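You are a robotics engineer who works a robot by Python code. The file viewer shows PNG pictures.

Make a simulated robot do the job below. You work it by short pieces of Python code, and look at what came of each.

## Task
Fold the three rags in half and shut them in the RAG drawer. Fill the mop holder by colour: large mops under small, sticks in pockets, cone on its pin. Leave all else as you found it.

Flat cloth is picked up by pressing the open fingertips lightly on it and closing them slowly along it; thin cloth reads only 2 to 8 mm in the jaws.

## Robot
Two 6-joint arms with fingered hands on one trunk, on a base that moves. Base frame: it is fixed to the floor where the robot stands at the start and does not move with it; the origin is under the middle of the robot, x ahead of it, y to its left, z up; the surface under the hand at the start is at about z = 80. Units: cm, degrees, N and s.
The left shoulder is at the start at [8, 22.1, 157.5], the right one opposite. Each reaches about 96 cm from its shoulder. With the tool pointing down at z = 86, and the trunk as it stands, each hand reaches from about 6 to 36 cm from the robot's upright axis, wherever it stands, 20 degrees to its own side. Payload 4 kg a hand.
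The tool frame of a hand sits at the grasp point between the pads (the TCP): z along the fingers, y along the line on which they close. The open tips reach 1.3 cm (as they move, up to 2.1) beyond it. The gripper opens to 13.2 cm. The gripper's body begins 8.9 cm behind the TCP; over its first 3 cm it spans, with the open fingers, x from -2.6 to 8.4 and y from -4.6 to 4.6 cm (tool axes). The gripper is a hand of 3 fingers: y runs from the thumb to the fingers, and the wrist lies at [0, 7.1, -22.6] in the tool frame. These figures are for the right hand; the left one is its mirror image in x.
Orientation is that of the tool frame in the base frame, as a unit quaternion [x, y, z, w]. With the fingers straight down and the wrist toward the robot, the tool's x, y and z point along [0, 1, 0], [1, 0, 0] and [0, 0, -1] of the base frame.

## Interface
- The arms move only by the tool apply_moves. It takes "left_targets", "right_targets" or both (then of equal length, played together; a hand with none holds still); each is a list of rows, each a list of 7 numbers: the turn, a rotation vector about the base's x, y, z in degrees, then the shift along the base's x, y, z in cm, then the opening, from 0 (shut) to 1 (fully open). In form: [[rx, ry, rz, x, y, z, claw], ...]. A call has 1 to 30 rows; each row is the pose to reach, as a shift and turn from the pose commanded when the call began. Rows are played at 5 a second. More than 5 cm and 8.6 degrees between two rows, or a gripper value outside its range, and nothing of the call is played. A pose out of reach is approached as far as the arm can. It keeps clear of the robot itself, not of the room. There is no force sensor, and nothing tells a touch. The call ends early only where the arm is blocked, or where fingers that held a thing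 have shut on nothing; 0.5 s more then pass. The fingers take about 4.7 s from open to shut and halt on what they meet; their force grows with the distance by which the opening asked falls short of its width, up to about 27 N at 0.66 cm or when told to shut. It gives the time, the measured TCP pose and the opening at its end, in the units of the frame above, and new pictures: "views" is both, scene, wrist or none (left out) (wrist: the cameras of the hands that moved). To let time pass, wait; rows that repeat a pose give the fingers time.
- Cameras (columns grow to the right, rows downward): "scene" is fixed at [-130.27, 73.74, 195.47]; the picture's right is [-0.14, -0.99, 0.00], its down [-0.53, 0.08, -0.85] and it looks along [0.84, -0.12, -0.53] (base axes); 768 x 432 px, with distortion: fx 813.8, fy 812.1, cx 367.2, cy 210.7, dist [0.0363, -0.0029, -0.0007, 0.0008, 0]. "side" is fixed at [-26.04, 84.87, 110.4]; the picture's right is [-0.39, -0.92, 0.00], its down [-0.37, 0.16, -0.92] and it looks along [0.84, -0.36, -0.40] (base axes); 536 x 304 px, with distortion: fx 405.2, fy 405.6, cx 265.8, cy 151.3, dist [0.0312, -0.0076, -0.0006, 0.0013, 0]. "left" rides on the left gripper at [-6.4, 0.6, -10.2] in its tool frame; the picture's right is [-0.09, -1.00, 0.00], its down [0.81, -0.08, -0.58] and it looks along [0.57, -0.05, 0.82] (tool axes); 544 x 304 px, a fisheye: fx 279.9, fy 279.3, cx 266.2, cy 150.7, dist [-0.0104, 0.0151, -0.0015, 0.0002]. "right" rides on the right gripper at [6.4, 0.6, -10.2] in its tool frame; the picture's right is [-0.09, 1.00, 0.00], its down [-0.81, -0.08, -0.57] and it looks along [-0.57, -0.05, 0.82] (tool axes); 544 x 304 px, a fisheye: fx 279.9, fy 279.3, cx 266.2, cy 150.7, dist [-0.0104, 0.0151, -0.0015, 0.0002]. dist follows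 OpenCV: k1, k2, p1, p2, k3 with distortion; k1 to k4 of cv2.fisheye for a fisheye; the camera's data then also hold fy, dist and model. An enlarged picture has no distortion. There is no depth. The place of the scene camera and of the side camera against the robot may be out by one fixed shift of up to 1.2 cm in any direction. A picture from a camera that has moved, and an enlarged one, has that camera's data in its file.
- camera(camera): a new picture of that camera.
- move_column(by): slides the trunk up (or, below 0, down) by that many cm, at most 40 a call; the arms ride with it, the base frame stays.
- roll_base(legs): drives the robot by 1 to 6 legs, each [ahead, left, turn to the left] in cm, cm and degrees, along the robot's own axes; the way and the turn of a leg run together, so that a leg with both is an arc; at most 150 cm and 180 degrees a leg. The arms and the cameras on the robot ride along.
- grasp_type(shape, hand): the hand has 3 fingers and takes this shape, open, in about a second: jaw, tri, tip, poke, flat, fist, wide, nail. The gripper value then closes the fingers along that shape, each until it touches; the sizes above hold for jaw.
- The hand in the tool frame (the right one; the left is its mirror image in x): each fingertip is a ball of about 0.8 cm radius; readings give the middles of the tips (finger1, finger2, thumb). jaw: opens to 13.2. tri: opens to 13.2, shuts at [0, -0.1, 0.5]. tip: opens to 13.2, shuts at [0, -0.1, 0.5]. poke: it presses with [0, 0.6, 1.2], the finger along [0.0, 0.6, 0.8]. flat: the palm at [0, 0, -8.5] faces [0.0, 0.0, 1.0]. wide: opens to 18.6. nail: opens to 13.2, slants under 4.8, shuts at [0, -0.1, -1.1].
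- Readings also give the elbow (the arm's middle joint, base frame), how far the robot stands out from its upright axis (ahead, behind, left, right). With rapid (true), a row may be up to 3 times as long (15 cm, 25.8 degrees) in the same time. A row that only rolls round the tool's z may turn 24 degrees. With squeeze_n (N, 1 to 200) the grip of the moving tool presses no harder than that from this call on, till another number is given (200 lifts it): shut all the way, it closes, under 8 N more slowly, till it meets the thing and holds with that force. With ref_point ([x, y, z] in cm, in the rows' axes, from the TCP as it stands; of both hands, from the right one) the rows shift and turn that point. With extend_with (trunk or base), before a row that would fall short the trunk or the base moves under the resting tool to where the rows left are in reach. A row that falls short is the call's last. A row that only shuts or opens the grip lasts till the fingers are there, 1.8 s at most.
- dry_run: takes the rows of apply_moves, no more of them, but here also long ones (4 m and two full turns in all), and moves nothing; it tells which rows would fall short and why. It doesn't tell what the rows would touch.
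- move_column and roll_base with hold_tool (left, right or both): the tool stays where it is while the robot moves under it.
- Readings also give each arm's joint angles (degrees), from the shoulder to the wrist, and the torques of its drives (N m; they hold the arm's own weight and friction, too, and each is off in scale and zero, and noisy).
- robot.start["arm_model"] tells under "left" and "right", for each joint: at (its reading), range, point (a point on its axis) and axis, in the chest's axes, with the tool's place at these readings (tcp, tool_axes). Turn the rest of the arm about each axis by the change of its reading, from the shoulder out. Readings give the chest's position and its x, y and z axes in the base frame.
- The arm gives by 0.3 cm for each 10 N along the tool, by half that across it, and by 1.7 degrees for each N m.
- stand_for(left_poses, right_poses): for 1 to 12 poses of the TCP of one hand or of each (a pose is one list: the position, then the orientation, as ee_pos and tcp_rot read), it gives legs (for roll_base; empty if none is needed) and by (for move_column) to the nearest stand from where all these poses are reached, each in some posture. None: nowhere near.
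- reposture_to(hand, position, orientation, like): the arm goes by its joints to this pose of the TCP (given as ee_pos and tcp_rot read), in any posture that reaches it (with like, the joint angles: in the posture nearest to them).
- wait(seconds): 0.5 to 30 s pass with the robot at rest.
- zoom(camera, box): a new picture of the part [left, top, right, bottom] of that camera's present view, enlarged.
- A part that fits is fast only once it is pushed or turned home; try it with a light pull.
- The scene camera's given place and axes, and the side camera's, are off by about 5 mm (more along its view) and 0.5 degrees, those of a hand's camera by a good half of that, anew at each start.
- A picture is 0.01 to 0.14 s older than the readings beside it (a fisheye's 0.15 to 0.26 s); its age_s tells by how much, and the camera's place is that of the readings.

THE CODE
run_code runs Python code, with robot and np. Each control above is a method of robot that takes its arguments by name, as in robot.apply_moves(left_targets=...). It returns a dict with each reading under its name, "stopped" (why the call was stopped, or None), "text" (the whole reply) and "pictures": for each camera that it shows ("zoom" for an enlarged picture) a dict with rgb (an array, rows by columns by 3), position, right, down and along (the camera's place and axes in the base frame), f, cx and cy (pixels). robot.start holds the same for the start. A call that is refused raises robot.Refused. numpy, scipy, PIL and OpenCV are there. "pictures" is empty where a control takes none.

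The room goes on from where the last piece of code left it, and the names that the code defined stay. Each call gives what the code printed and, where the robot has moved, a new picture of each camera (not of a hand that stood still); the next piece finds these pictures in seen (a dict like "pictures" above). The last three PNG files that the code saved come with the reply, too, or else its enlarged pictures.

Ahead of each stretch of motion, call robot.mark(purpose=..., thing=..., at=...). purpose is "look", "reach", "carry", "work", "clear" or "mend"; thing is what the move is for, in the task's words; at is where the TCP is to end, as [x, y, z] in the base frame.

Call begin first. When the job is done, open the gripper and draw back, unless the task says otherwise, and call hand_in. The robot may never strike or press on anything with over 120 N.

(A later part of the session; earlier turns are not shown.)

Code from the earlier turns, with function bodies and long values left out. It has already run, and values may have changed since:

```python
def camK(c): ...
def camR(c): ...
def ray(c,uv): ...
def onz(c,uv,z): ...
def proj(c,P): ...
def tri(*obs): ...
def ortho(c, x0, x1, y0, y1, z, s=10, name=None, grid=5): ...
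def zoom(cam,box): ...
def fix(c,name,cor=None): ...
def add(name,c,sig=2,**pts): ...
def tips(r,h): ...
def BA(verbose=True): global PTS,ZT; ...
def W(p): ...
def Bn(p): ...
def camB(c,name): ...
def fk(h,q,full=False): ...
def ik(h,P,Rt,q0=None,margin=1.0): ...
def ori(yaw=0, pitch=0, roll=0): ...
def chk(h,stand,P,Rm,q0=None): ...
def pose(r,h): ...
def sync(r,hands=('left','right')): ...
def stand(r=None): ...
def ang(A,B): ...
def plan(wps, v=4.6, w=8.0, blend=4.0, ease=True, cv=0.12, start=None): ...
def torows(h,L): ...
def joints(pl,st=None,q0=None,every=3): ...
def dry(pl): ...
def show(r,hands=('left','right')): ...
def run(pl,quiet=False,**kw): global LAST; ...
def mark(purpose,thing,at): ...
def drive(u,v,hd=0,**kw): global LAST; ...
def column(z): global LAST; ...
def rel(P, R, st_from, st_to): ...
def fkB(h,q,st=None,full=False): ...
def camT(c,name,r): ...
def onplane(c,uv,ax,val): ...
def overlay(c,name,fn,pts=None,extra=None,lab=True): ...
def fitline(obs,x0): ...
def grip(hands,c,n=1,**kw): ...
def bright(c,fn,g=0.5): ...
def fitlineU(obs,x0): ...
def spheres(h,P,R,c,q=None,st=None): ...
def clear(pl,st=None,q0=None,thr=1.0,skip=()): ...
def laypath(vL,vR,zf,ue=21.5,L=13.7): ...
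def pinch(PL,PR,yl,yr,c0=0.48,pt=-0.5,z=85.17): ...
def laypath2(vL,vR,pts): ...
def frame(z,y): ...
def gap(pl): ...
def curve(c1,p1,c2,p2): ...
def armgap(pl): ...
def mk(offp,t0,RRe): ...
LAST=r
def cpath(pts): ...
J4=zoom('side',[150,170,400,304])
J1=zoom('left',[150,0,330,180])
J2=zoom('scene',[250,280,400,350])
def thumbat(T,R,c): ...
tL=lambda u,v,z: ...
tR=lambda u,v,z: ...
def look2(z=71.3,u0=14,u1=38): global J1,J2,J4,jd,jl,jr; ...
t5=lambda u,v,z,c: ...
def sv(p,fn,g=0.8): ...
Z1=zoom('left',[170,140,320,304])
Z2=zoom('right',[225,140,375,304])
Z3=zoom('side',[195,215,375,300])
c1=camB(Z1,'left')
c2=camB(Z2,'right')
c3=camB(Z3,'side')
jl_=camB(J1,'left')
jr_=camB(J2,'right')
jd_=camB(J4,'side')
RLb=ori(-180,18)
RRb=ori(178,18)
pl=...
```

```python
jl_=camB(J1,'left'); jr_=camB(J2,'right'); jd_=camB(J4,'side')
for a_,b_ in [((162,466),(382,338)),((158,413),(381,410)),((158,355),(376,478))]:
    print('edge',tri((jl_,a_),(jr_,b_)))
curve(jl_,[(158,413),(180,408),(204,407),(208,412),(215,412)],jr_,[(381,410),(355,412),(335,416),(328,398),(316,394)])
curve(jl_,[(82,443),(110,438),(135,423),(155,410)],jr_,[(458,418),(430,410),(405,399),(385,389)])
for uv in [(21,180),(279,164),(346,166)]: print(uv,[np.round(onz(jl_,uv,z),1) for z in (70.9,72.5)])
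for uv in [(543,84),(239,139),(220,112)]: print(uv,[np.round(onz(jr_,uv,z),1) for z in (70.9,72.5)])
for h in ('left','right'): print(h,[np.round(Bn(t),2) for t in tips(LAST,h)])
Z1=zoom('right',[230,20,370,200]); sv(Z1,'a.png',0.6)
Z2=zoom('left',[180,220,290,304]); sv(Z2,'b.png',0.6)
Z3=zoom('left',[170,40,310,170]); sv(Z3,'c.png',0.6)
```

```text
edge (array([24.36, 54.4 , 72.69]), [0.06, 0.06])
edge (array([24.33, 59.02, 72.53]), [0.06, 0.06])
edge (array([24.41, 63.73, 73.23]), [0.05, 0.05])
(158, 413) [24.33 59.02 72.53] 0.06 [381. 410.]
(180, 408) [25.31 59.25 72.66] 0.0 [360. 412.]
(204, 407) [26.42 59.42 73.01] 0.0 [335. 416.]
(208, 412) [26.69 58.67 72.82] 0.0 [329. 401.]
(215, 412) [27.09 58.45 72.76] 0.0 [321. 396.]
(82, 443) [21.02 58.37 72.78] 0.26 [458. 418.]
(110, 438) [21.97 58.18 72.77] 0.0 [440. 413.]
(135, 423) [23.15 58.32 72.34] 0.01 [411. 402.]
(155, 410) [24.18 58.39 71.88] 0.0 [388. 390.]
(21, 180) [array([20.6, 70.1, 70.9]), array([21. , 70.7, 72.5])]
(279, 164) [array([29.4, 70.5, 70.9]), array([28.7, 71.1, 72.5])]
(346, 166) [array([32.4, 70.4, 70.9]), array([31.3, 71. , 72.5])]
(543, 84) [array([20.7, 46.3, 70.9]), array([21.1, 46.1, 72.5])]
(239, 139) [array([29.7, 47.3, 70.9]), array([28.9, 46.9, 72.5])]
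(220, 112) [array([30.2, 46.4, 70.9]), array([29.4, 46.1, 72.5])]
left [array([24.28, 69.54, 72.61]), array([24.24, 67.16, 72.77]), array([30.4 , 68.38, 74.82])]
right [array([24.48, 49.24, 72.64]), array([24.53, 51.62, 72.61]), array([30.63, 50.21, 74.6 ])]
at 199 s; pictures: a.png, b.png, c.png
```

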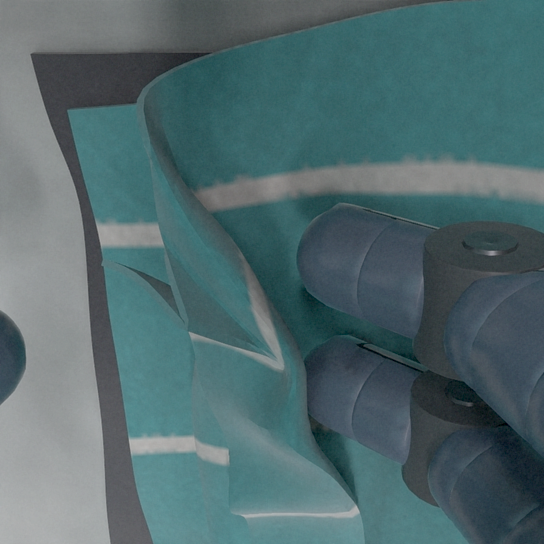

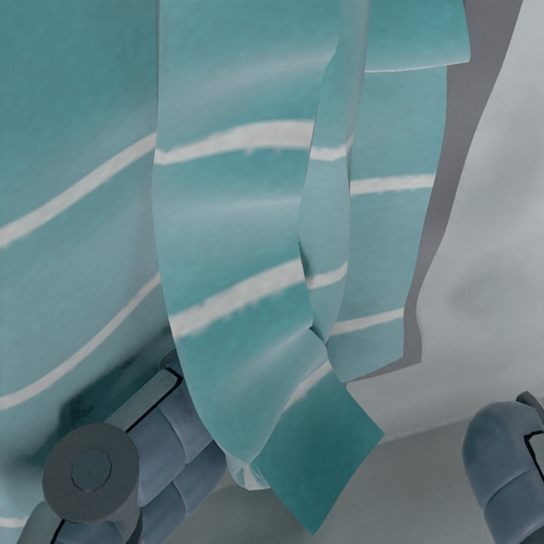

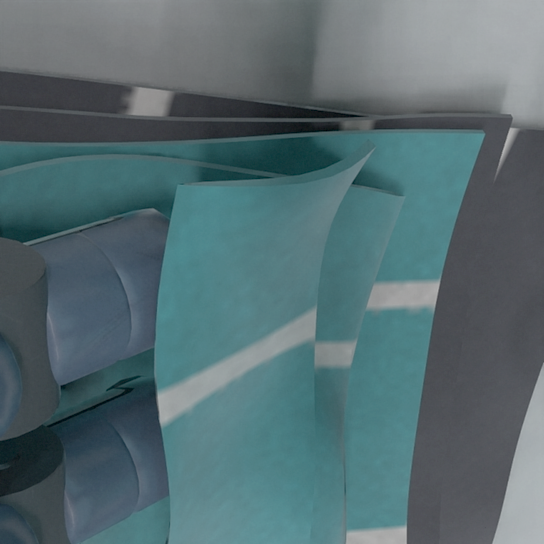

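```python
def tipsat(N,T,yaw):
    # pose with near finger tips' middle at N and thumb at T (bench frame, same v)
    N=np.array(N,float);T=np.array(T,float)
    d=np.hypot(T[0]-N[0],T[2]-N[2]); pitch=np.degrees(np.arctan2(T[2]-N[2],T[0]-N[0]))-1.0
    R=ori(yaw,pitch); c=(d-1.7)/13.2
    Rm_=R.as_matrix() if hasattr(R,'as_matrix') else R
    return ((N+T)/2-0.47*Rm_[:,2],R,c),pitch
wl=[];wr_=[]
for N,T in [((25.2,73.0),(31.0,73.6)),((26.1,73.3),(31.0,72.8))]:
    a_,p_=tipsat((N[0],68.4,N[1]),(T[0],68.4,T[1]),-180); wl.append(a_+(0.3,)); print(np.round(a_[0],2),round(p_,1),round(a_[2],2))
    a_,p_=tipsat((N[0]+0.1,50.5,N[1]),(T[0]+0.3,50.5,T[1]),178); wr_.append(a_+(0.3,))
pl=plan({'left':wl,'right':wr_},w=3,blend=0.5)
print(len(pl['left'])); clear(pl,thr=1.5); joints(pl); dry(pl)
```

```text
[28.06 68.4  73.77] 4.9 0.31
[28.61 68.4  73.52] -6.8 0.24
10
left near: {('tip', 'dfloor'): (1.4, 0), ('body', 'top'): (1.5, 9)}
right near: {('tip', 'dfloor'): (1.3, 0), ('body', 'top'): (1.4, 9)}
left 10 rows maxerr 0.00 maxstep 5 min [ 13. -13.  88.   8. -56. 145.] max [ 17.   1.  96.  29. -31. 165.] end [ 13.   1.  88.   8. -56. 165.]
right 10 rows maxerr 0.00 maxstep 4 min [ -52.   11.   58.  -55.  -59. -125.] max [ -43.   23.   69.  -27.  -55. -103.] end [ -43.   23.   58.  -27.  -59. -125.]
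every row is in reach
left fingertips at the last pose, as now bent (base frame): [[14.1, 72.6, 73.3], [14.6, 70.2, 73.4], [20.7, 72.4, 72.8]]
right fingertips at the last pose, as now bent (base frame): [[17.5, 52.7, 73.4], [17.1, 55.1, 73.4], [23.6, 54.7, 72.8]]
at 199 s; pictures: scene, side
```

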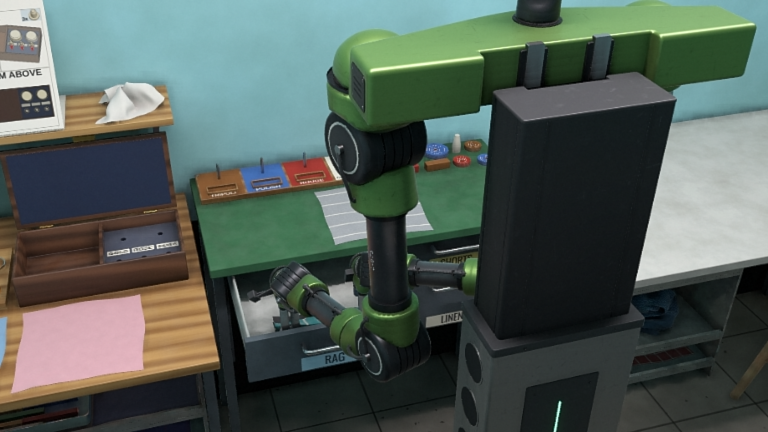

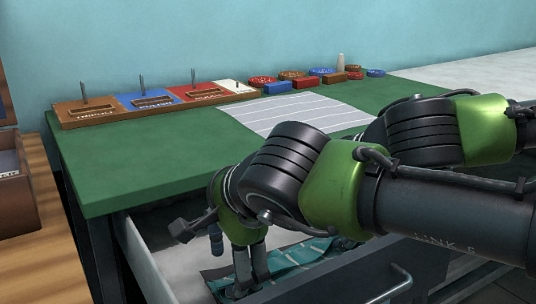

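```python
mark('mend','teal rag',[28.6,68.4,73.5])
r=run(pl)
look2()
```

```text
left P [28.61 68.2  73.58] dP [ 0.   -0.2   0.06] dang 0.2 w 3.24 q [12.8, 0.4, 0.0, 88.3, 8.2, -56.4, 164.6] tq [0.19, 10.8, 0.79, 5.2, 0.04, 0.3, 0.1]
right P [28.78 50.43 73.49] dP [-0.03 -0.07 -0.03] dang 0.3 w 3.47 q [-43.4, 22.7, 0.0, 58.3, -27.6, -59.3, -125.0] tq [-0.07, 17.56, -0.12, 7.01, -0.26, 0.22, 0.0]
t 201.4 stand [-21.05  37.91 139.     0.1 ] stopped None
at 201 s; pictures: scene, right, left, side, a.png, b.png, c.png
```

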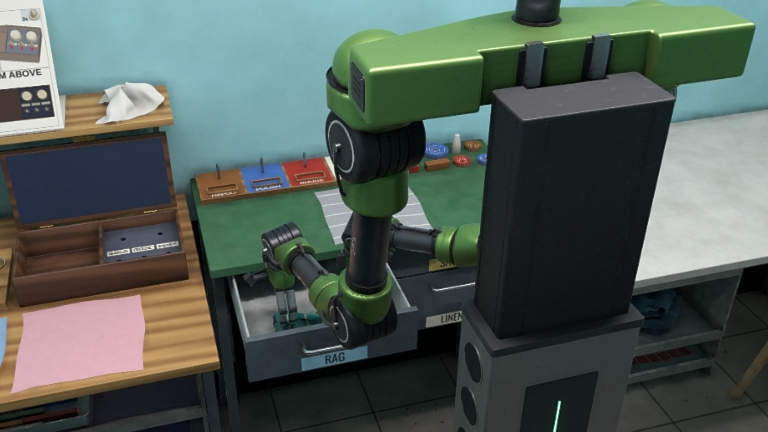

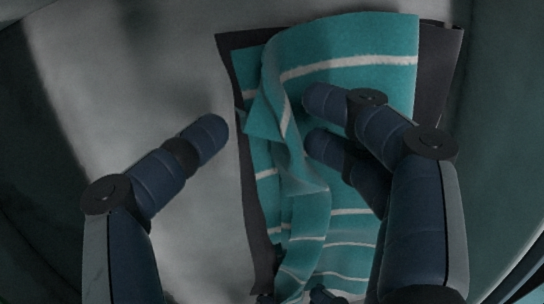

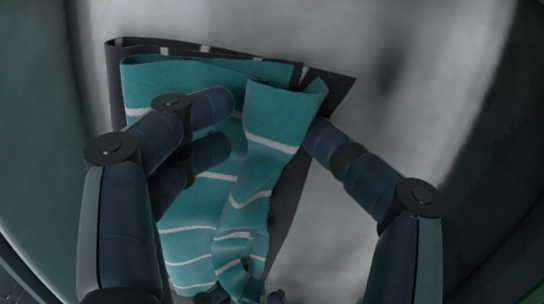

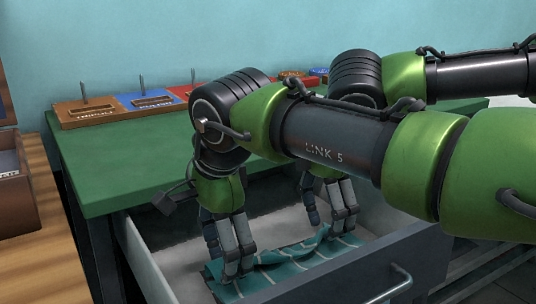

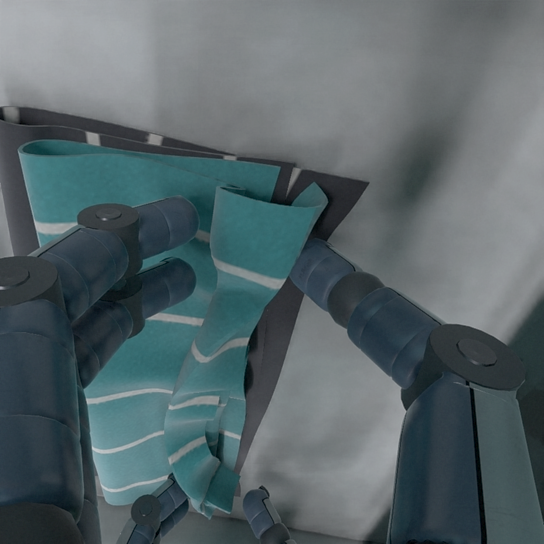

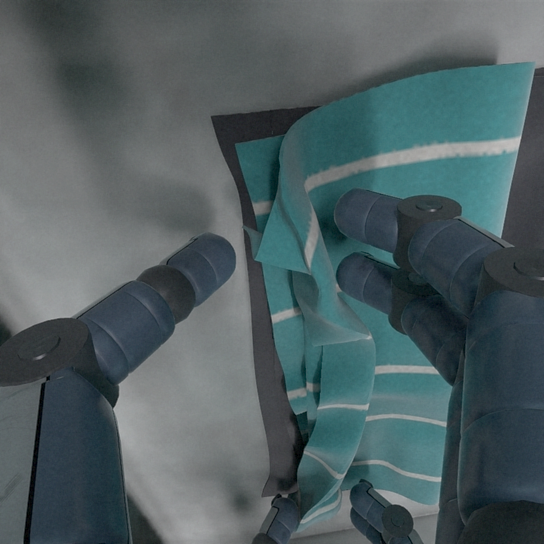

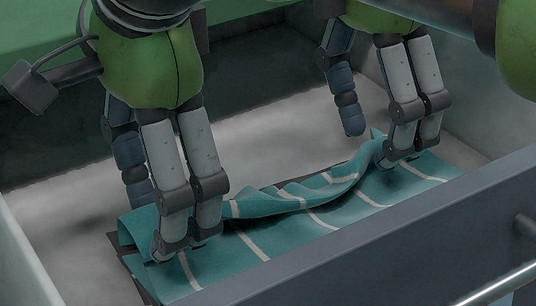

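```python
Z1=zoom('left',[215,50,365,200]); sv(Z1,'a.png',0.6)
Z2=zoom('right',[205,20,355,200]); sv(Z2,'b.png',0.6)
Z3=zoom('side',[195,215,355,300]); sv(Z3,'c.png',0.6)
```

```text
at 201 s; pictures: a.png, b.png, c.png
```

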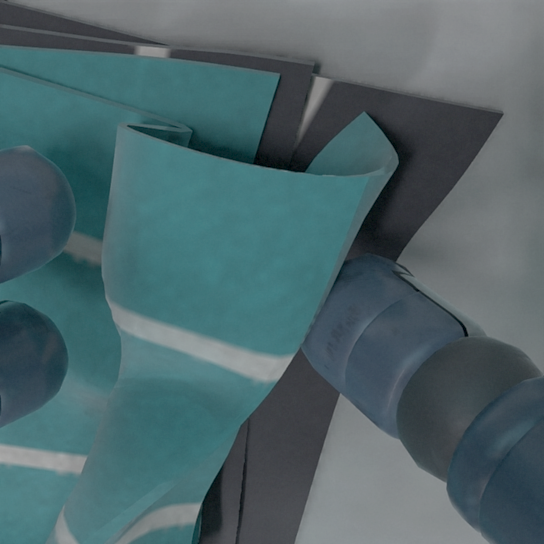

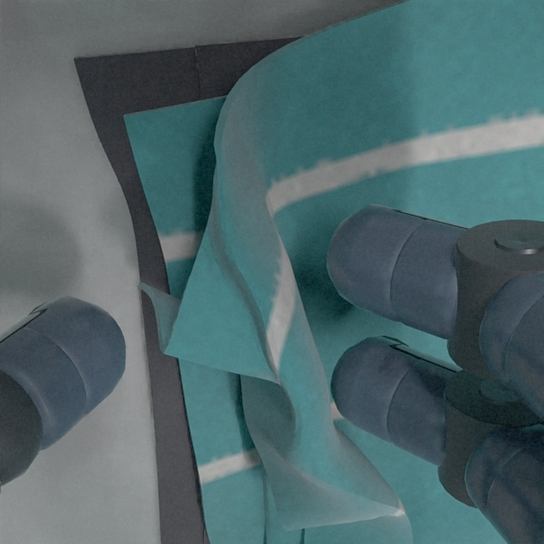

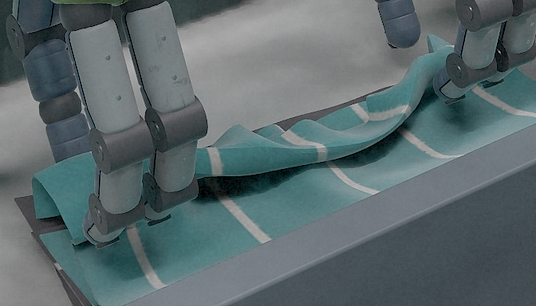

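```python
Z4=zoom('left',[195,215,295,304]); sv(Z4,'a.png',0.6)
Z5=zoom('right',[245,215,345,304]); sv(Z5,'b.png',0.6)
Z6=zoom('side',[280,205,350,260]); sv(Z6,'c.png',0.6)
```

```text
at 201 s; pictures: a.png, b.png, c.png
```

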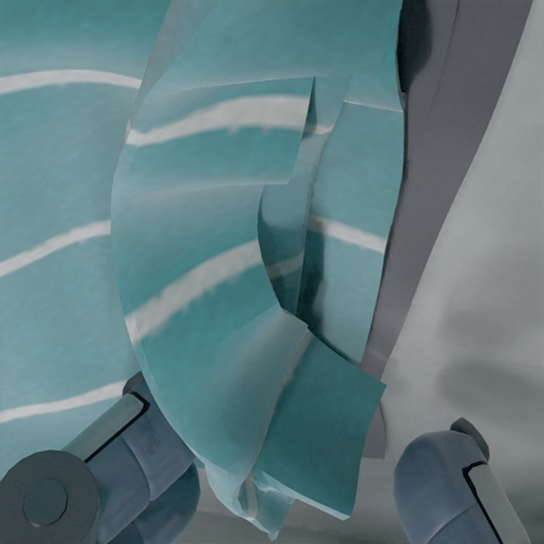

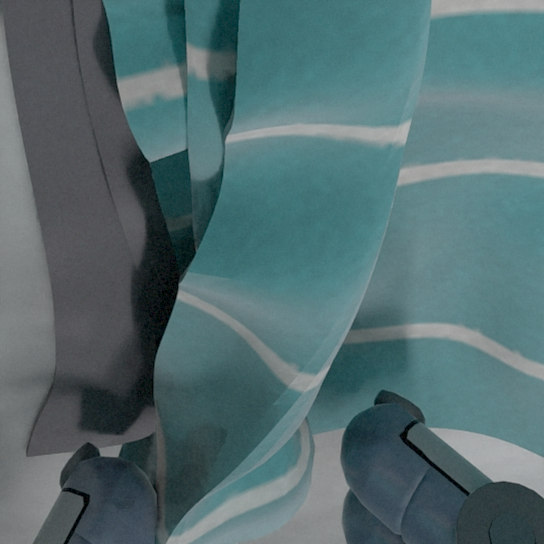

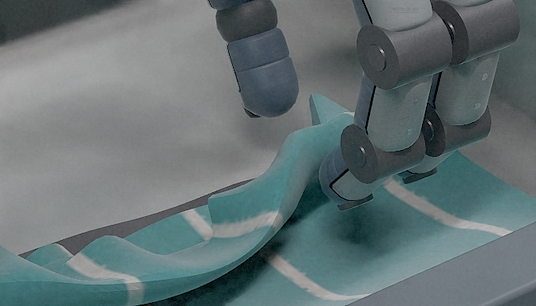

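```python
c1=camB(Z1,'left'); c2=camB(Z2,'right'); c3=camB(Z3,'side'); c4=camB(Z4,'left'); c5=camB(Z5,'right'); c6=camB(Z6,'side')
print('L corner',tri((c1,(365,113)),(c3,(37,218))))
print('L front top',tri((c1,(398,165)),(c3,(33,178))))
for uv in [(190,128),(120,125),(280,73)]: print(uv,[np.round(onz(c1,uv,z),1) for z in (70.9,71.5,72.5,73.5)])
print('R a',tri((c2,(165,352)),(c4,(347,518))),tri((c2,(165,352)),(c6,(311,94))))
print('R b',tri((c2,(140,285)),(c4,(386,385))))
print('R c',tri((c2,(280,380)),(c4,(256,470))))
print('R stripe54 crest',tri((c2,(402,513)),(c4,(133,330))))
print('R stripe54 end',tri((c2,(285,527)),(c4,(259,250))))
print('R edge 49',tri((c2,(262,455)),(c4,(308,330))))
print('mid crest',tri((c5,(408,130)),(c4,(128,138))),'end',tri((c5,(226,140)),(c4,(306,113))))
jl_=camB(J1,'left'); jr_=camB(J2,'right')
print('63 crest',tri((jl_,(198,355)),(c5,(312,383))),'end',tri((jl_,(248,341)),(c5,(180,292))))
print('R fold',tri((jl_,(106,503)),(jr_,(534,62))))
for uv in [(18,150)]: print(uv,[np.round(onz(jl_,uv,z),1) for z in (70.9,72.5,73.5)])
for h in ('left','right'): print(h,[np.round(Bn(t),2) for t in tips(LAST,h)])
```

```text
L corner (array([30.63, 70.21, 70.86]), [0.04, 0.04])
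L front top (array([30.96, 70.17, 72.66]), [0.09, 0.09])
(190, 128) [array([28.2, 69.7, 70.9]), array([28.3, 69.9, 71.5]), array([28.3, 70.3, 72.5]), array([28.4, 70.7, 73.5])]
(120, 125) [array([27.2, 69.6, 70.9]), array([27.3, 69.9, 71.5]), array([27.4, 70.2, 72.5]), array([27.6, 70.6, 73.5])]
(280, 73) [array([29.4, 70.7, 70.9]), array([29.4, 70.8, 71.5]), array([29.3, 71.2, 72.5]), array([29.3, 71.5, 73.5])]
R a (array([29.58, 50.24, 73.4 ]), [0.09, 0.09]) (array([29.61, 50.13, 73.49]), [0.08, 0.08])
R b (array([29.94, 50.18, 71.02]), [0.07, 0.07])
R c (array([27.91, 51.17, 73.3 ]), [0.04, 0.04])
R stripe54 crest (array([25.86, 54.69, 73.19]), [0.04, 0.04])
R stripe54 end (array([27.78, 55.61, 72.11]), [0.26, 0.26])
R edge 49 (array([28.36, 53.58, 72.13]), [0.04, 0.04])
mid crest (array([25.86, 59.16, 73.01]), [0.08, 0.08]) end (array([28.16, 59.49, 72.43]), [0.08, 0.08])
63 crest (array([27.38, 63.73, 73.65]), [0.15, 0.15]) end (array([29.15, 63.38, 72.1 ]), [0.04, 0.04])
R fold (array([20.89, 46.11, 72.29]), [0.1, 0.1])
(18, 150) [array([19.7, 70. , 70.9]), array([20.9, 70.6, 72.5]), array([21.6, 70.9, 73.5])]
left [array([26.15, 69.4 , 73.36]), array([26.07, 67.02, 73.37]), array([31.01, 68.17, 72.84])]
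right [array([26.17, 49.34, 73.27]), array([26.26, 51.72, 73.19]), array([31.33, 50.35, 72.84])]
at 201 s; pictures: none, as the robot has not moved
```

```python
wl=[];wr_=[]
for N,T,vr in [((25.6,73.2),(30.1,72.8),50.9),((25.0,72.3),(29.2,72.1),51.0),((24.8,71.75),(29.05,71.65),50.8)]:
    a_,p_=tipsat((N[0],68.4,N[1]),(T[0],68.4,T[1]),-180); wl.append(a_+(0.35,)); print(np.round(a_[0],2),round(p_,1),round(a_[2],2))
    a_,p_=tipsat((N[0]-0.1,vr,N[1]+0.05),(T[0]-0.15,vr,T[1]+0.05),178); wr_.append(a_+(0.35,))
pl=plan({'left':wl,'right':wr_},w=3,blend=0.3)
mark('mend','teal rag',[26.9,68.4,72.2])
r=run(pl)
for h in ('left','right'): print(h,[np.round(Bn(t),2) for t in tips(LAST,h)])
look2()
```

```text
[27.9  68.4  73.47] -6.1 0.21
[27.13 68.4  72.67] -3.7 0.19
[26.94 68.4  72.17] -2.3 0.19
left P [26.89 68.23 72.27] dP [-0.06 -0.17  0.1 ] dang 0.3 w 2.48 q [14.1, -4.4, 0.0, 90.5, 11.0, -49.8, 161.5] tq [1.16, 8.01, 0.7, 5.27, 0.13, 0.47, 0.01]
right P [26.8  50.74 72.32] dP [-0.02 -0.06  0.1 ] dang 0.3 w 1.68 q [-46.4, 19.2, 0.0, 61.0, -32.6, -57.9, -119.4] tq [-0.02, 13.9, -0.15, 6.4, -0.27, -0.06, -0.06]
t 203.8 stand [-21.05  37.91 139.01   0.1 ] stopped None
left [array([24.76, 69.45, 71.89]), array([24.81, 66.99, 71.86]), array([29.05, 68.19, 71.76])]
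right [array([25.27, 49.64, 71.98]), array([25.21, 52.03, 71.87]), array([28.33, 50.66, 71.96])]
at 204 s; pictures: scene, right, left, side, a.png, b.png, c.png
```

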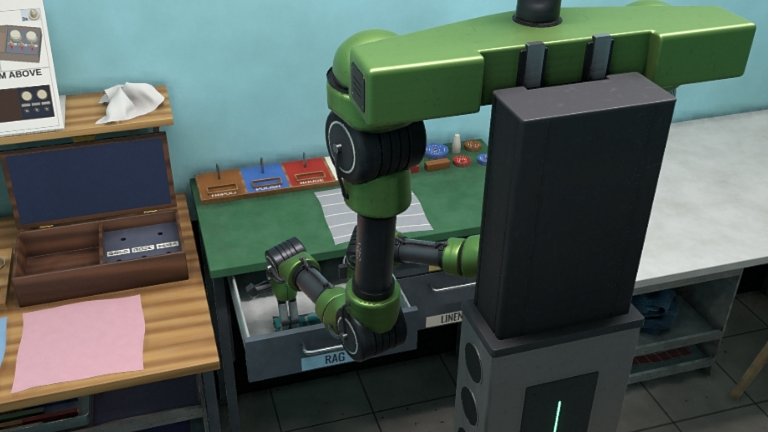

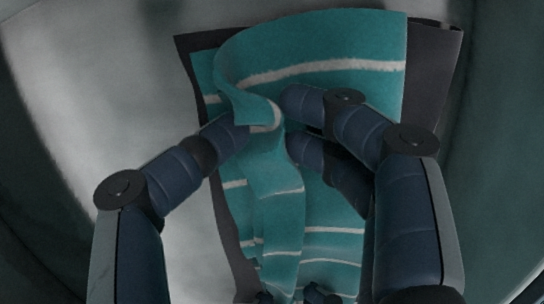

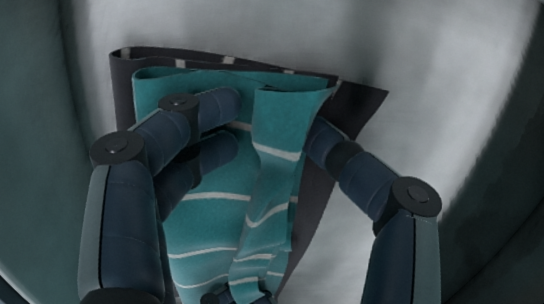

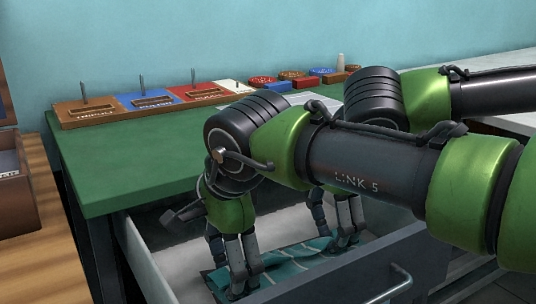

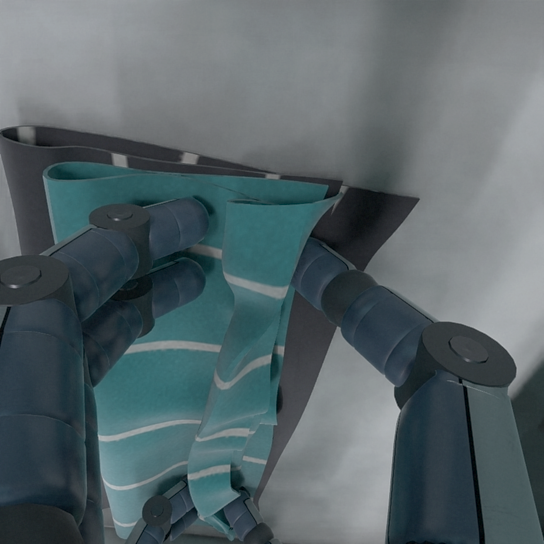

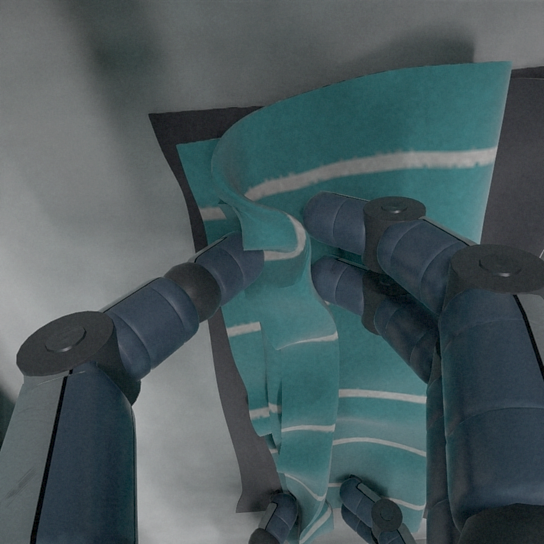

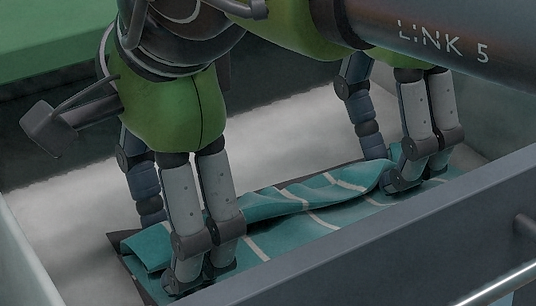

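```python
wl=[];wr_=[]
for N,T,vr in [((22.0,71.72),(29.05,71.62),50.2)]:
    a_,p_=tipsat((N[0],68.4,N[1]),(T[0],68.4,T[1]),-180); wl.append(a_+(0.25,)); print(np.round(a_[0],2),round(p_,1),round(a_[2],2))
    a_,p_=tipsat((N[0]-0.1,vr,N[1]+0.05),(T[0]-0.15,vr,T[1]+0.05),178); wr_.append(a_+(0.25,))
pl=plan({'left':wl,'right':wr_},w=3,blend=0.3,cv=0.035)
mark('mend','teal rag',[25.5,68.4,72.15])
r=run(pl)
for h in ('left','right'): print(h,[np.round(Bn(t),2) for t in tips(LAST,h)])
look2()
```

```text
[25.54 68.4  72.14] -1.8 0.41
left P [25.51 68.22 72.22] dP [-0.03 -0.18  0.08] dang 0.3 w 4.23 q [14.9, -6.6, 0.0, 92.5, 12.1, -49.4, 160.2] tq [0.46, 8.0, 1.01, 5.28, 0.11, 0.54, 0.02]
right P [25.32 50.1  72.24] dP [-0.09 -0.1   0.05] dang 0.2 w 3.24 q [-47.3, 16.0, 0.0, 65.4, -33.1, -58.8, -118.8] tq [0.12, 14.91, -0.13, 6.97, -0.27, 0.08, -0.07]
t 206.6 stand [-21.05  37.91 139.     0.1 ] stopped None
left [array([22.39, 69.46, 71.95]), array([22.91, 67.01, 71.9 ]), array([28.3 , 68.27, 71.84])]
right [array([23.37, 48.9 , 71.83]), array([23.5 , 51.41, 71.92]), array([27.72, 49.99, 71.87])]
at 207 s; pictures: scene, right, left, side, a.png, b.png, c.png
```

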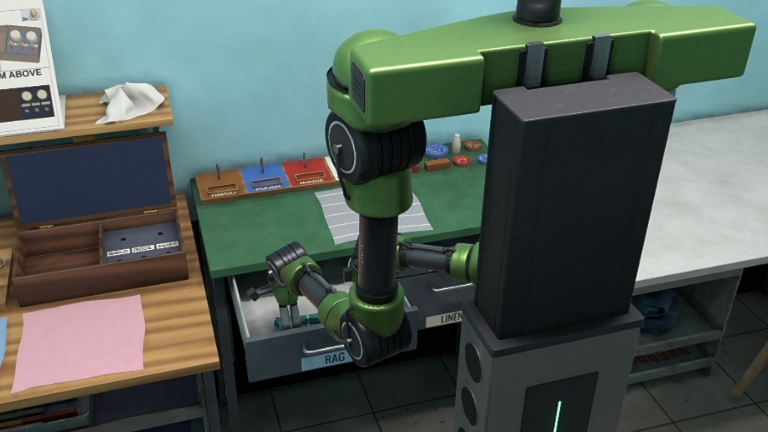

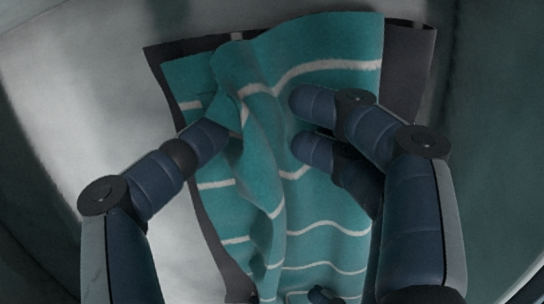

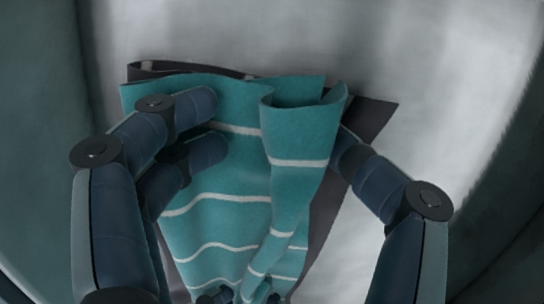

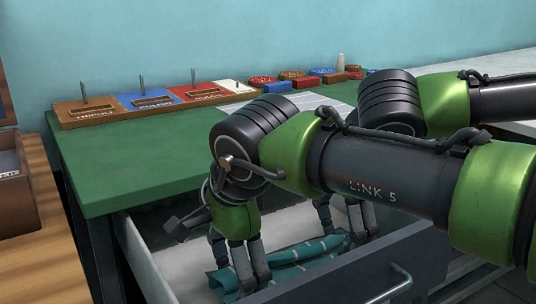

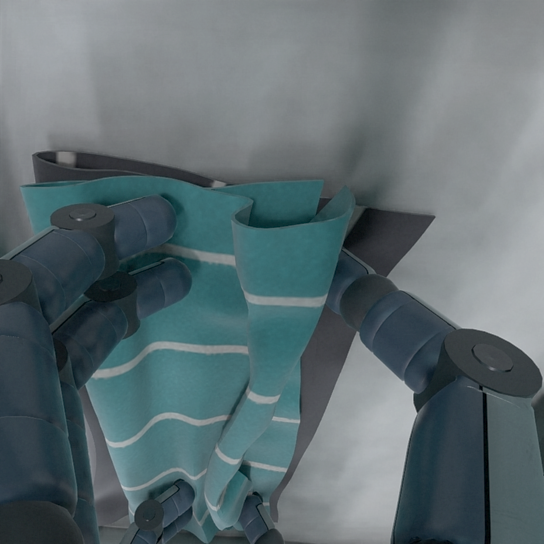

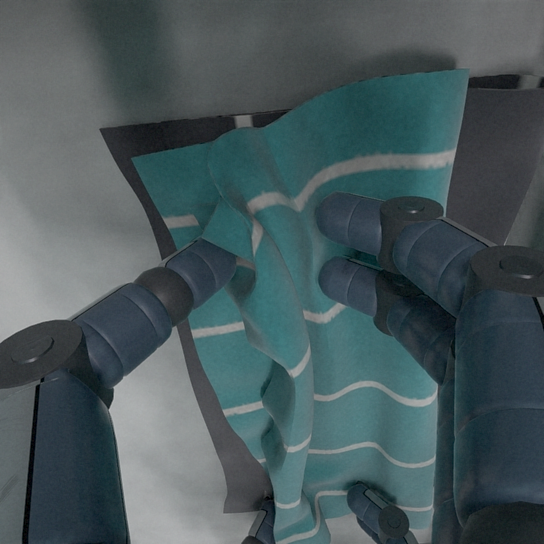

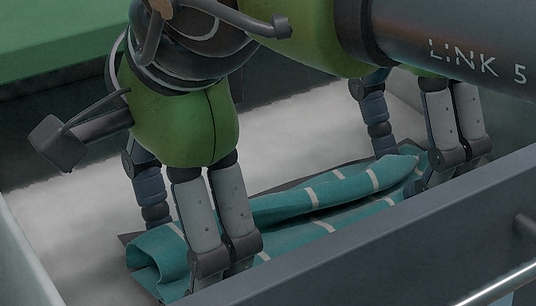

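```python
jl_=camB(J1,'left'); jr_=camB(J2,'right'); jd_=camB(J4,'side')
for nm,uv in [('tealfold',(22,186)),('A',(323,179)),('dark low',(436,217)),('darkfold',(33,155)),('upper corner',(346,186)),('crest',(233,217))]: print(nm,[np.round(onz(jl_,uv,z),1) for z in (70.8,71.5,72.5,73.5)])
for nm,uv in [('tealfold',(469,69)),('B',(132,158)),('dark',(99,128))]: print(nm,[np.round(onz(jr_,uv,z),1) for z in (70.8,71.5,72.5)])
Z1=zoom('left',[110,40,400,200]); sv(Z1,'a.png',0.6)
Z2=zoom('right',[150,10,330,200]); sv(Z2,'b.png',0.6)
Z3=zoom('side',[195,225,355,304]); sv(Z3,'c.png',0.6)
```

```text
tealfold [array([17.9, 69.5, 70.8]), array([18.4, 69.8, 71.5]), array([19. , 70.3, 72.5]), array([19.6, 70.7, 73.5])]
A [array([27.8, 70.8, 70.8]), array([27.6, 71. , 71.5]), array([27.4, 71.3, 72.5]), array([27.2, 71.7, 73.5])]
dark low [array([31.8, 69.9, 70.8]), array([31.4, 70.2, 71.5]), array([30.9, 70.6, 72.5]), array([30.3, 71. , 73.5])]
darkfold [array([18.6, 70.6, 70.8]), array([19. , 70.8, 71.5]), array([19.5, 71.2, 72.5]), array([20.1, 71.5, 73.5])]
upper corner [array([28.6, 70.6, 70.8]), array([28.4, 70.9, 71.5]), array([28.1, 71.2, 72.5]), array([27.8, 71.6, 73.5])]
crest [array([25. , 69.2, 70.8]), array([25. , 69.5, 71.5]), array([25.1, 70. , 72.5]), array([25.1, 70.4, 73.5])]
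tealfold [array([19.7, 45.7, 70.8]), array([20. , 45.5, 71.5]), array([20.4, 45.4, 72.5])]
B [array([29.5, 46.7, 70.8]), array([29.2, 46.6, 71.5]), array([28.8, 46.3, 72.5])]
dark [array([30.1, 45.8, 70.8]), array([29.8, 45.7, 71.5]), array([29.3, 45.5, 72.5])]
at 207 s; pictures: a.png, b.png, c.png
```

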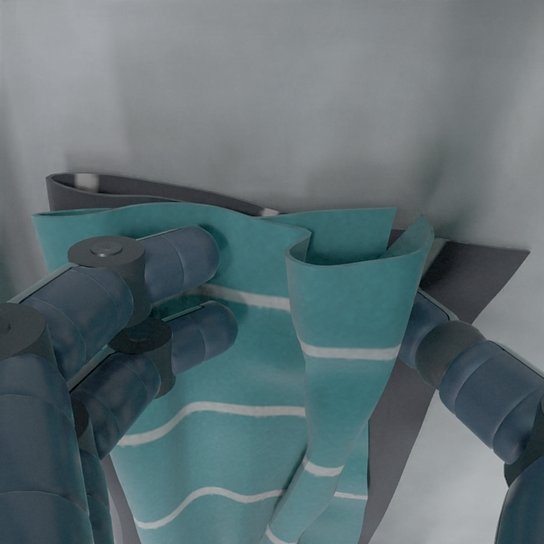

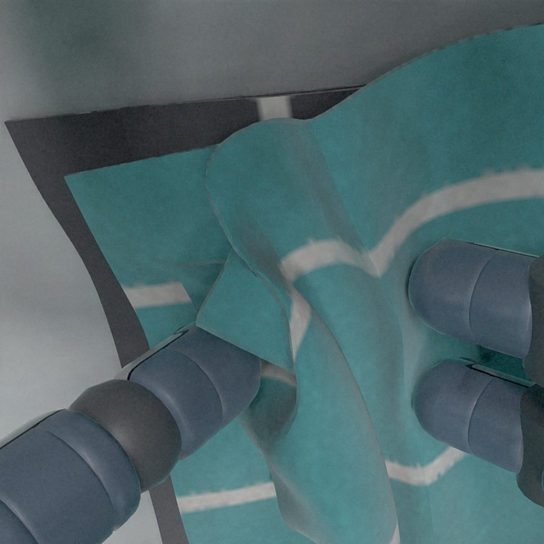

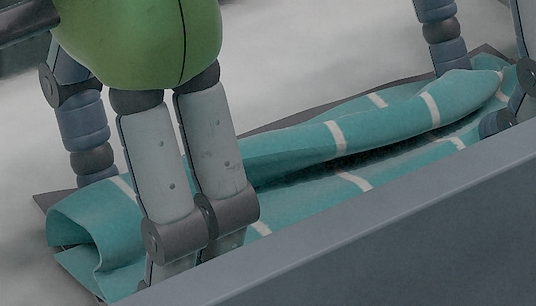

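```python
st=stand(); print(st)
qL=np.array(LAST['left_joints'] if 'left_joints' in LAST else 0)
print([k for k in LAST.keys()])
print({k:(v if not isinstance(v,dict) else list(v.keys())) for k,v in LAST.items() if k not in ('text','pictures')})
```

```text
[-21.05  37.91 139.     0.1 ]
['stopped', 'text', 'clock', 'left_ee_pos', 'left_tcp_rot', 'left_width', 'left_shape', 'left_fingertips', 'left_joint angles', 'left_joint torques', 'left_elbow', 'right_ee_pos', 'right_tcp_rot', 'right_width', 'right_shape', 'right_fingertips', 'right_joint angles', 'right_joint torques', 'right_elbow', "left joints allow a turn about the tool's z of", "right joints allow a turn about the tool's z of", 'trunk travel left (down, up)', 'robot x, y, heading', 'stands out', 'chest position', 'chest axes', 'pictures']
{'stopped': None, 'clock': 206.6, 'left_ee_pos': [14.4, 71.4, 72.22], 'left_tcp_rot': [0.76, -0.649, -0.011, 0.014], 'left_width': 4.23, 'left_shape': 'jaw', 'left_fingertips': [[-1.23, 3.11, 0.38], [1.22, 2.59, 0.41], [-0.05, -2.8, 0.28]], 'left_joint angles': [14.9, -6.6, 0.0, 92.5, 12.1, -49.4, 160.2], 'left_joint torques': [0.46, 8.0, 1.01, 5.28, 0.11, 0.54, 0.02], 'left_elbow': [-22.9, 56.6, 101.3], 'right_ee_pos': [17.08, 53.47, 72.24], 'right_tcp_rot': [0.749, -0.662, -0.012, 0.012], 'right_width': 3.24, 'right_shape': 'jaw', 'right_fingertips': [[1.27, 1.89, 0.47], [-1.25, 1.86, 0.39], [0.02, -2.41, 0.29]], 'right_joint angles': [-47.3, 16.0, 0.0, 65.4, -33.1, -58.8, -118.8], 'right_joint torques': [0.12, 14.91, -0.13, 6.97, -0.27, 0.08, -0.07], 'right_elbow': [-7.7, 24.8, 104.0], "left joints allow a turn about the tool's z of": [120.0, 0.0], "right joints allow a turn about the tool's z of": [80.0, -30.0], 'trunk travel left (down, up)': [-64.3, 19.7], 'robot x, y, heading':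 [-26.78, 34.1, 9.2], 'stands out': [54.0, 29.0, 40.0, 32.0], 'chest position': [-26.61, 33.92, 139.0], 'chest axes': [[0.9875, 0.1575, -0.0016], [-0.1575, 0.9875, -0.001], [0.0014, 0.0012, 1.0]]}
at 207 s; pictures: none, as the robot has not moved
```

```python
qL0=np.array(LAST['left_joint angles']); qR0=np.array(LAST['right_joint angles'])
def test(stn,h,seq,q0):
    q=q0; out=[]
    for P,R in seq:
        q,e=chk(h,stn,np.array(P,float),R,q); out.append((np.round(q).astype(int).tolist(),np.round(e,2)))
    return out
for stn in ([-21.05,37.9,139,0],[-12,38,139,0],[-12,42,139,0],[-12,42,149,0]):
    print(stn)
    for h,v0,v1,y,q0 in (('left',68.3,77.0,-180,qL0),('right',50.5,59.2,178,qR0)):
        seq=[((28,v0,95),ori(y,5)),((40,(v0+v1)/2,105),ori(y,10)),((61,v1,105),ori(y,15)),((52,v1,95),ori(y,5)),((42,v1,86.6),ori(y,-5)),((50,v1,85.2),ori(y,0)),((32,v0,97),ori(y,0)),((32,v0,83),ori(y,0)),((19.5,v0,75),ori(y,-18))]
        for o in test(stn,h,seq,q0): print('  ',h,o)
```

```text
[-21.05, 37.9, 139, 0]
   left ([15, -2, 0, 125, 10, -79, 168], np.float64(0.0))
   left ([17, 20, 0, 113, 13, -85, 168], np.float64(0.0))
   left ([15, 48, 0, 63, 15, -57, 163], np.float64(0.0))
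   left ([17, 35, 0, 72, 13, -64, 162], np.float64(0.0))
   left ([19, 24, 0, 78, 11, -69, 160], np.float64(0.0))
   left ([17, 34, 0, 58, 13, -54, 159], np.float64(0.0))
   left ([12, 8, 0, 118, 8, -87, 170], np.float64(0.0))
   left ([12, 1, 0, 101, 9, -64, 167], np.float64(0.0))
   left ([14, -7, 0, 98, 6, -70, 165], np.float64(0.0))
   right ([-47, 18, 0, 99, -33, -85, -137], np.float64(0.0))
   right ([-43, 38, 0, 82, -33, -82, -142], np.float64(0.0))
   right ([-35, 73, 0, 12, -45, -42, -121], np.float64(3.81))
   right ([-38, 66, 0, 12, -38, -46, -121], np.float64(1.92))
   right ([-41, 60, 0, 12, -31, -49, -121], np.float64(0.35))
   right ([-38, 59, 0, 12, -37, -41, -118], np.float64(4.64))
   right ([-43, 70, 0, 3, -33, -64, -123], np.float64(13.58))
   right ([-43, 58, 0, 3, -41, -48, -110], np.float64(8.85))
   right ([-47, 50, 0, 3, -22, -49, -119], np.float64(7.74))
[-12, 38, 139, 0]
   left ([20, -16, 0, 138, 14, -79, 163], np.float64(0.0))
   left ([21, 10, 0, 129, 16, -91, 167], np.float64(0.0))
   left ([18, 34, 0, 88, 16, -69, 164], np.float64(0.0))
   left ([20, 22, 0, 94, 15, -73, 161], np.float64(0.0))
   left ([22, 10, 0, 97, 13, -75, 158], np.float64(0.0))
   left ([20, 19, 0, 83, 14, -64, 158], np.float64(0.0))
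   left ([16, -5, 0, 133, 10, -89, 168], np.float64(0.0))
   left ([16, -12, 0, 115, 11, -64, 163], np.float64(0.0))
   left ([19, -20, 0, 110, 8, -69, 160], np.float64(0.0))
   right ([-57, 10, 0, 110, -37, -92, -132], np.float64(0.0))
   right ([-50, 29, 0, 98, -37, -91, -141], np.float64(0.0))
   right ([-40, 58, 0, 43, -38, -60, -131], np.float64(0.0))
   right ([-43, 46, 0, 52, -33, -67, -131], np.float64(0.0))
   right ([-47, 36, 0, 57, -27, -71, -128], np.float64(0.0))
   right ([-43, 50, 0, 30, -34, -54, -121], np.float64(0.0))
   right ([-50, 17, 0, 106, -31, -95, -138], np.float64(0.0))
   right ([-50, 11, 0, 90, -32, -76, -127], np.float64(0.0))
   right ([-56, 6, 0, 84, -19, -79, -121], np.float64(0.0))
[-12, 42, 139, 0]
   left ([10, -18, 0, 139, 8, -77, 171], np.float64(0.01))
   left ([14, 8, 0, 131, 11, -90, 171], np.float64(0.0))
   left ([14, 32, 0, 91, 12, -70, 168], np.float64(0.0))
   left ([15, 20, 0, 96, 11, -73, 166], np.float64(0.0))
   left ([17, 8, 0, 100, 10, -75, 163], np.float64(0.0))
   left ([15, 17, 0, 85, 11, -64, 163], np.float64(0.0))
   left ([10, -6, 0, 134, 7, -88, 171], np.float64(1.06))
   left ([8, -13, 0, 116, 6, -63, 171], np.float64(0.01))
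   left ([10, -21, 0, 111, 4, -68, 169], np.float64(0.0))
   right ([-53, 5, 0, 116, -35, -92, -136], np.float64(0.0))
   right ([-47, 26, 0, 104, -35, -91, -145], np.float64(0.0))
   right ([-37, 51, 0, 55, -35, -64, -137], np.float64(0.0))
   right ([-40, 40, 0, 62, -30, -69, -136], np.float64(0.0))
   right ([-44, 31, 0, 67, -26, -74, -132], np.float64(0.0))
   right ([-40, 41, 0, 47, -30, -59, -129], np.float64(0.0))
   right ([-47, 13, 0, 112, -29, -95, -142], np.float64(0.0))
   right ([-47, 6, 0, 95, -30, -75, -130], np.float64(0.0))
   right ([-52, 1, 0, 90, -18, -79, -124], np.float64(0.0))
[-12, 42, 149, 0]
   left ([10, -23, 0, 125, 9, -59, 168], np.float64(0.0))
   left ([14, -1, 0, 122, 12, -73, 167], np.float64(0.0))
   left ([14, 27, 0, 82, 14, -56, 164], np.float64(0.0))
   left ([15, 17, 0, 84, 13, -57, 162], np.float64(0.0))
   left ([17, 7, 0, 84, 12, -59, 159], np.float64(0.0))
   left ([15, 17, 0, 68, 13, -47, 159], np.float64(0.0))
   left ([9, -12, 0, 122, 6, -70, 171], np.float64(0.25))
   left ([8, -13, 0, 99, 7, -47, 169], np.float64(0.0))
   left ([10, -17, 0, 91, 5, -52, 168], np.float64(0.0))
   right ([-53, 1, 0, 104, -36, -78, -126], np.float64(0.0))
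   right ([-47, 19, 0, 96, -36, -79, -136], np.float64(0.0))
   right ([-37, 50, 0, 41, -41, -51, -126], np.float64(0.0))
   right ([-40, 41, 0, 44, -35, -55, -125], np.float64(0.0))
   right ([-44, 34, 0, 45, -30, -57, -122], np.float64(0.0))
   right ([-40, 50, 0, 12, -44, -37, -108], np.float64(1.6))
   right ([-48, 58, 0, 3, -40, -61, -110], np.float64(17.04))
   right ([-48, 45, 0, 3, -52, -43, -92], np.float64(10.02))
   right ([-52, 38, 0, 3, -29, -39, -104], np.float64(7.26))
at 207 s; pictures: none, as the robot has not moved
```

```python
RLa=ori(-180,0); RRa=ori(178,0)
mark('mend','teal rag',[26.3,68.2,73.1])
pl=plan({'left':[(np.array([26.0,68.3,73.3]),RLa,0.38,0.5),(np.array([26.4,68.2,73.15]),RLa,0.0,0.1)],
         'right':[(np.array([25.7,50.6,72.95]),RRa,0.34,0.5),(np.array([26.0,51.0,72.8]),RRa,0.0,0.1)]},blend=0.2,cv=0.05)
r=run(pl)
look2()
```

```text
left P [26.35 68.01 73.16] dP [-0.05 -0.19  0.01] dang 0.4 w 0.83 q [14.2, -6.8, 0.0, 93.9, 11.8, -48.7, 160.9] tq [0.66, 7.81, 0.66, 5.57, 0.09, 0.45, 0.04]
right P [25.92 50.88 72.86] dP [-0.08 -0.12  0.06] dang 0.3 w 0.9 q [-48.1, 16.9, 0.0, 64.9, -35.0, -58.8, -117.5] tq [-0.23, 14.3, -0.16, 6.76, -0.27, 0.14, -0.03]
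t 211.2 stand [-21.05  37.91 139.     0.1 ] stopped None
at 211 s; pictures: scene, right, left, side, a.png, b.png, c.png
```

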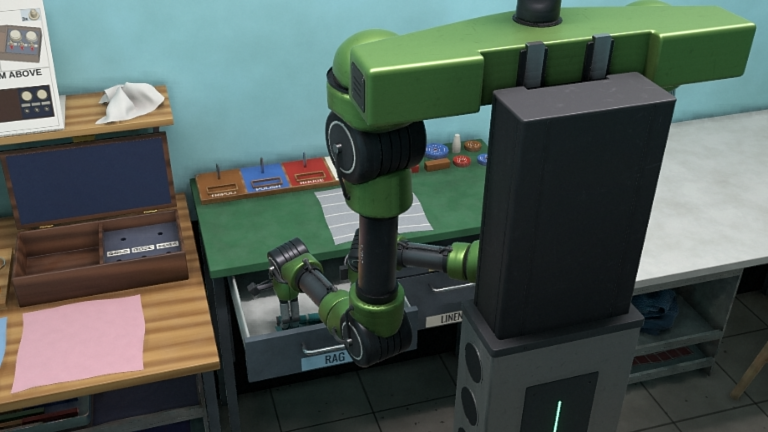

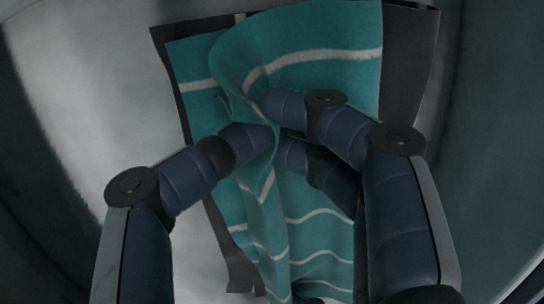

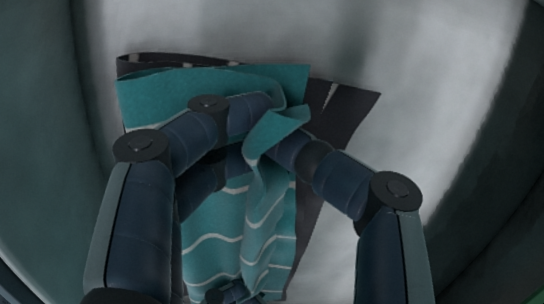

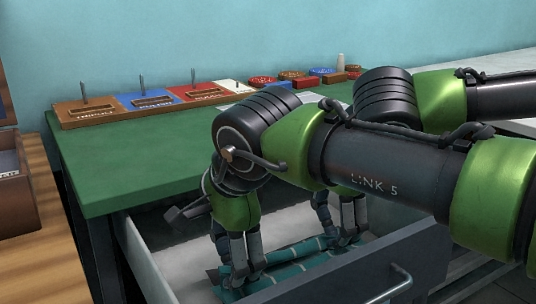

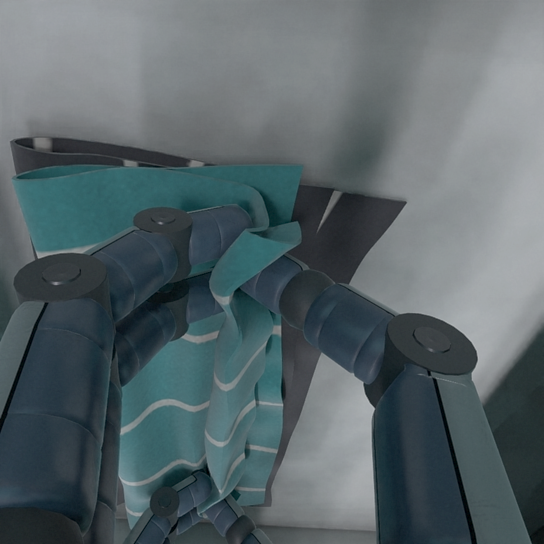

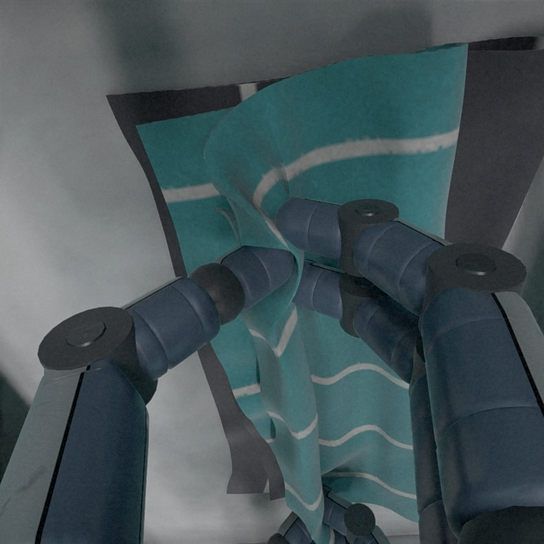

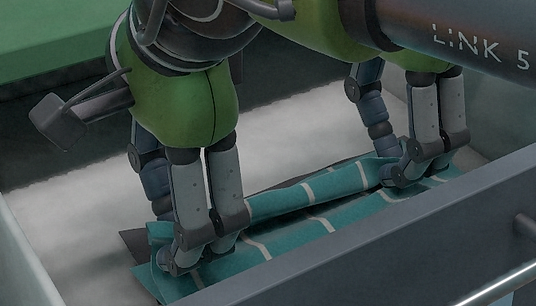

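```python
mark('mend','teal rag',[30,68.4,106])
pl=plan({'left':[(np.array([25.0,68.3,84.0]),ori(-180,3),0.0,2.2),(np.array([28.0,68.4,96.0]),ori(-180,6),0.0,3.2),(np.array([32.0,68.4,106.0]),ori(-180,10),0.0,3.5)],
         'right':[(np.array([24.8,50.7,83.9]),ori(178,3),0.0,2.2),(np.array([27.9,50.7,96.0]),ori(178,6),0.0,3.2),(np.array([32.0,50.7,106.0]),ori(178,10),0.0,3.5)]})
clear(pl,thr=1.0); joints(pl)
r=run(pl)
```

```text
left near: {}
right near: {}
left 14 rows maxerr 0.18 maxstep 4 min [ 14. -10.  96.  11. -91. 161.] max [ 15.  10. 130.  12. -50. 171.] end [ 14.  10. 130.  11. -91. 171.]
right 14 rows maxerr 0.00 maxstep 5 min [ -49.   12.   68.  -35.  -92. -146.] max [ -46.   27.  104.  -33.  -60. -119.] end [ -46.   27.  104.  -34.  -92. -146.]
left P [ 32.03  68.25 106.03] dP [ 0.03 -0.15  0.03] dang 0.4 w 0.83 q [14.0, 10.9, 0.0, 130.4, 10.6, -92.5, 171.3] tq [0.77, 12.76, 0.84, 3.92, -0.01, 0.6, -0.03]
right P [ 31.98  50.67 105.96] dP [-0.02 -0.03 -0.04] dang 0.2 w 0.78 q [-46.1, 27.5, 0.0, 103.5, -34.6, -91.8, -145.6] tq [-0.36, 18.13, -0.09, 6.88, -0.5, 0.53, -0.09]
t 214.5 stand [-21.05  37.91 139.     0.1 ] stopped None
at 215 s; pictures: scene, right, left, side
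```

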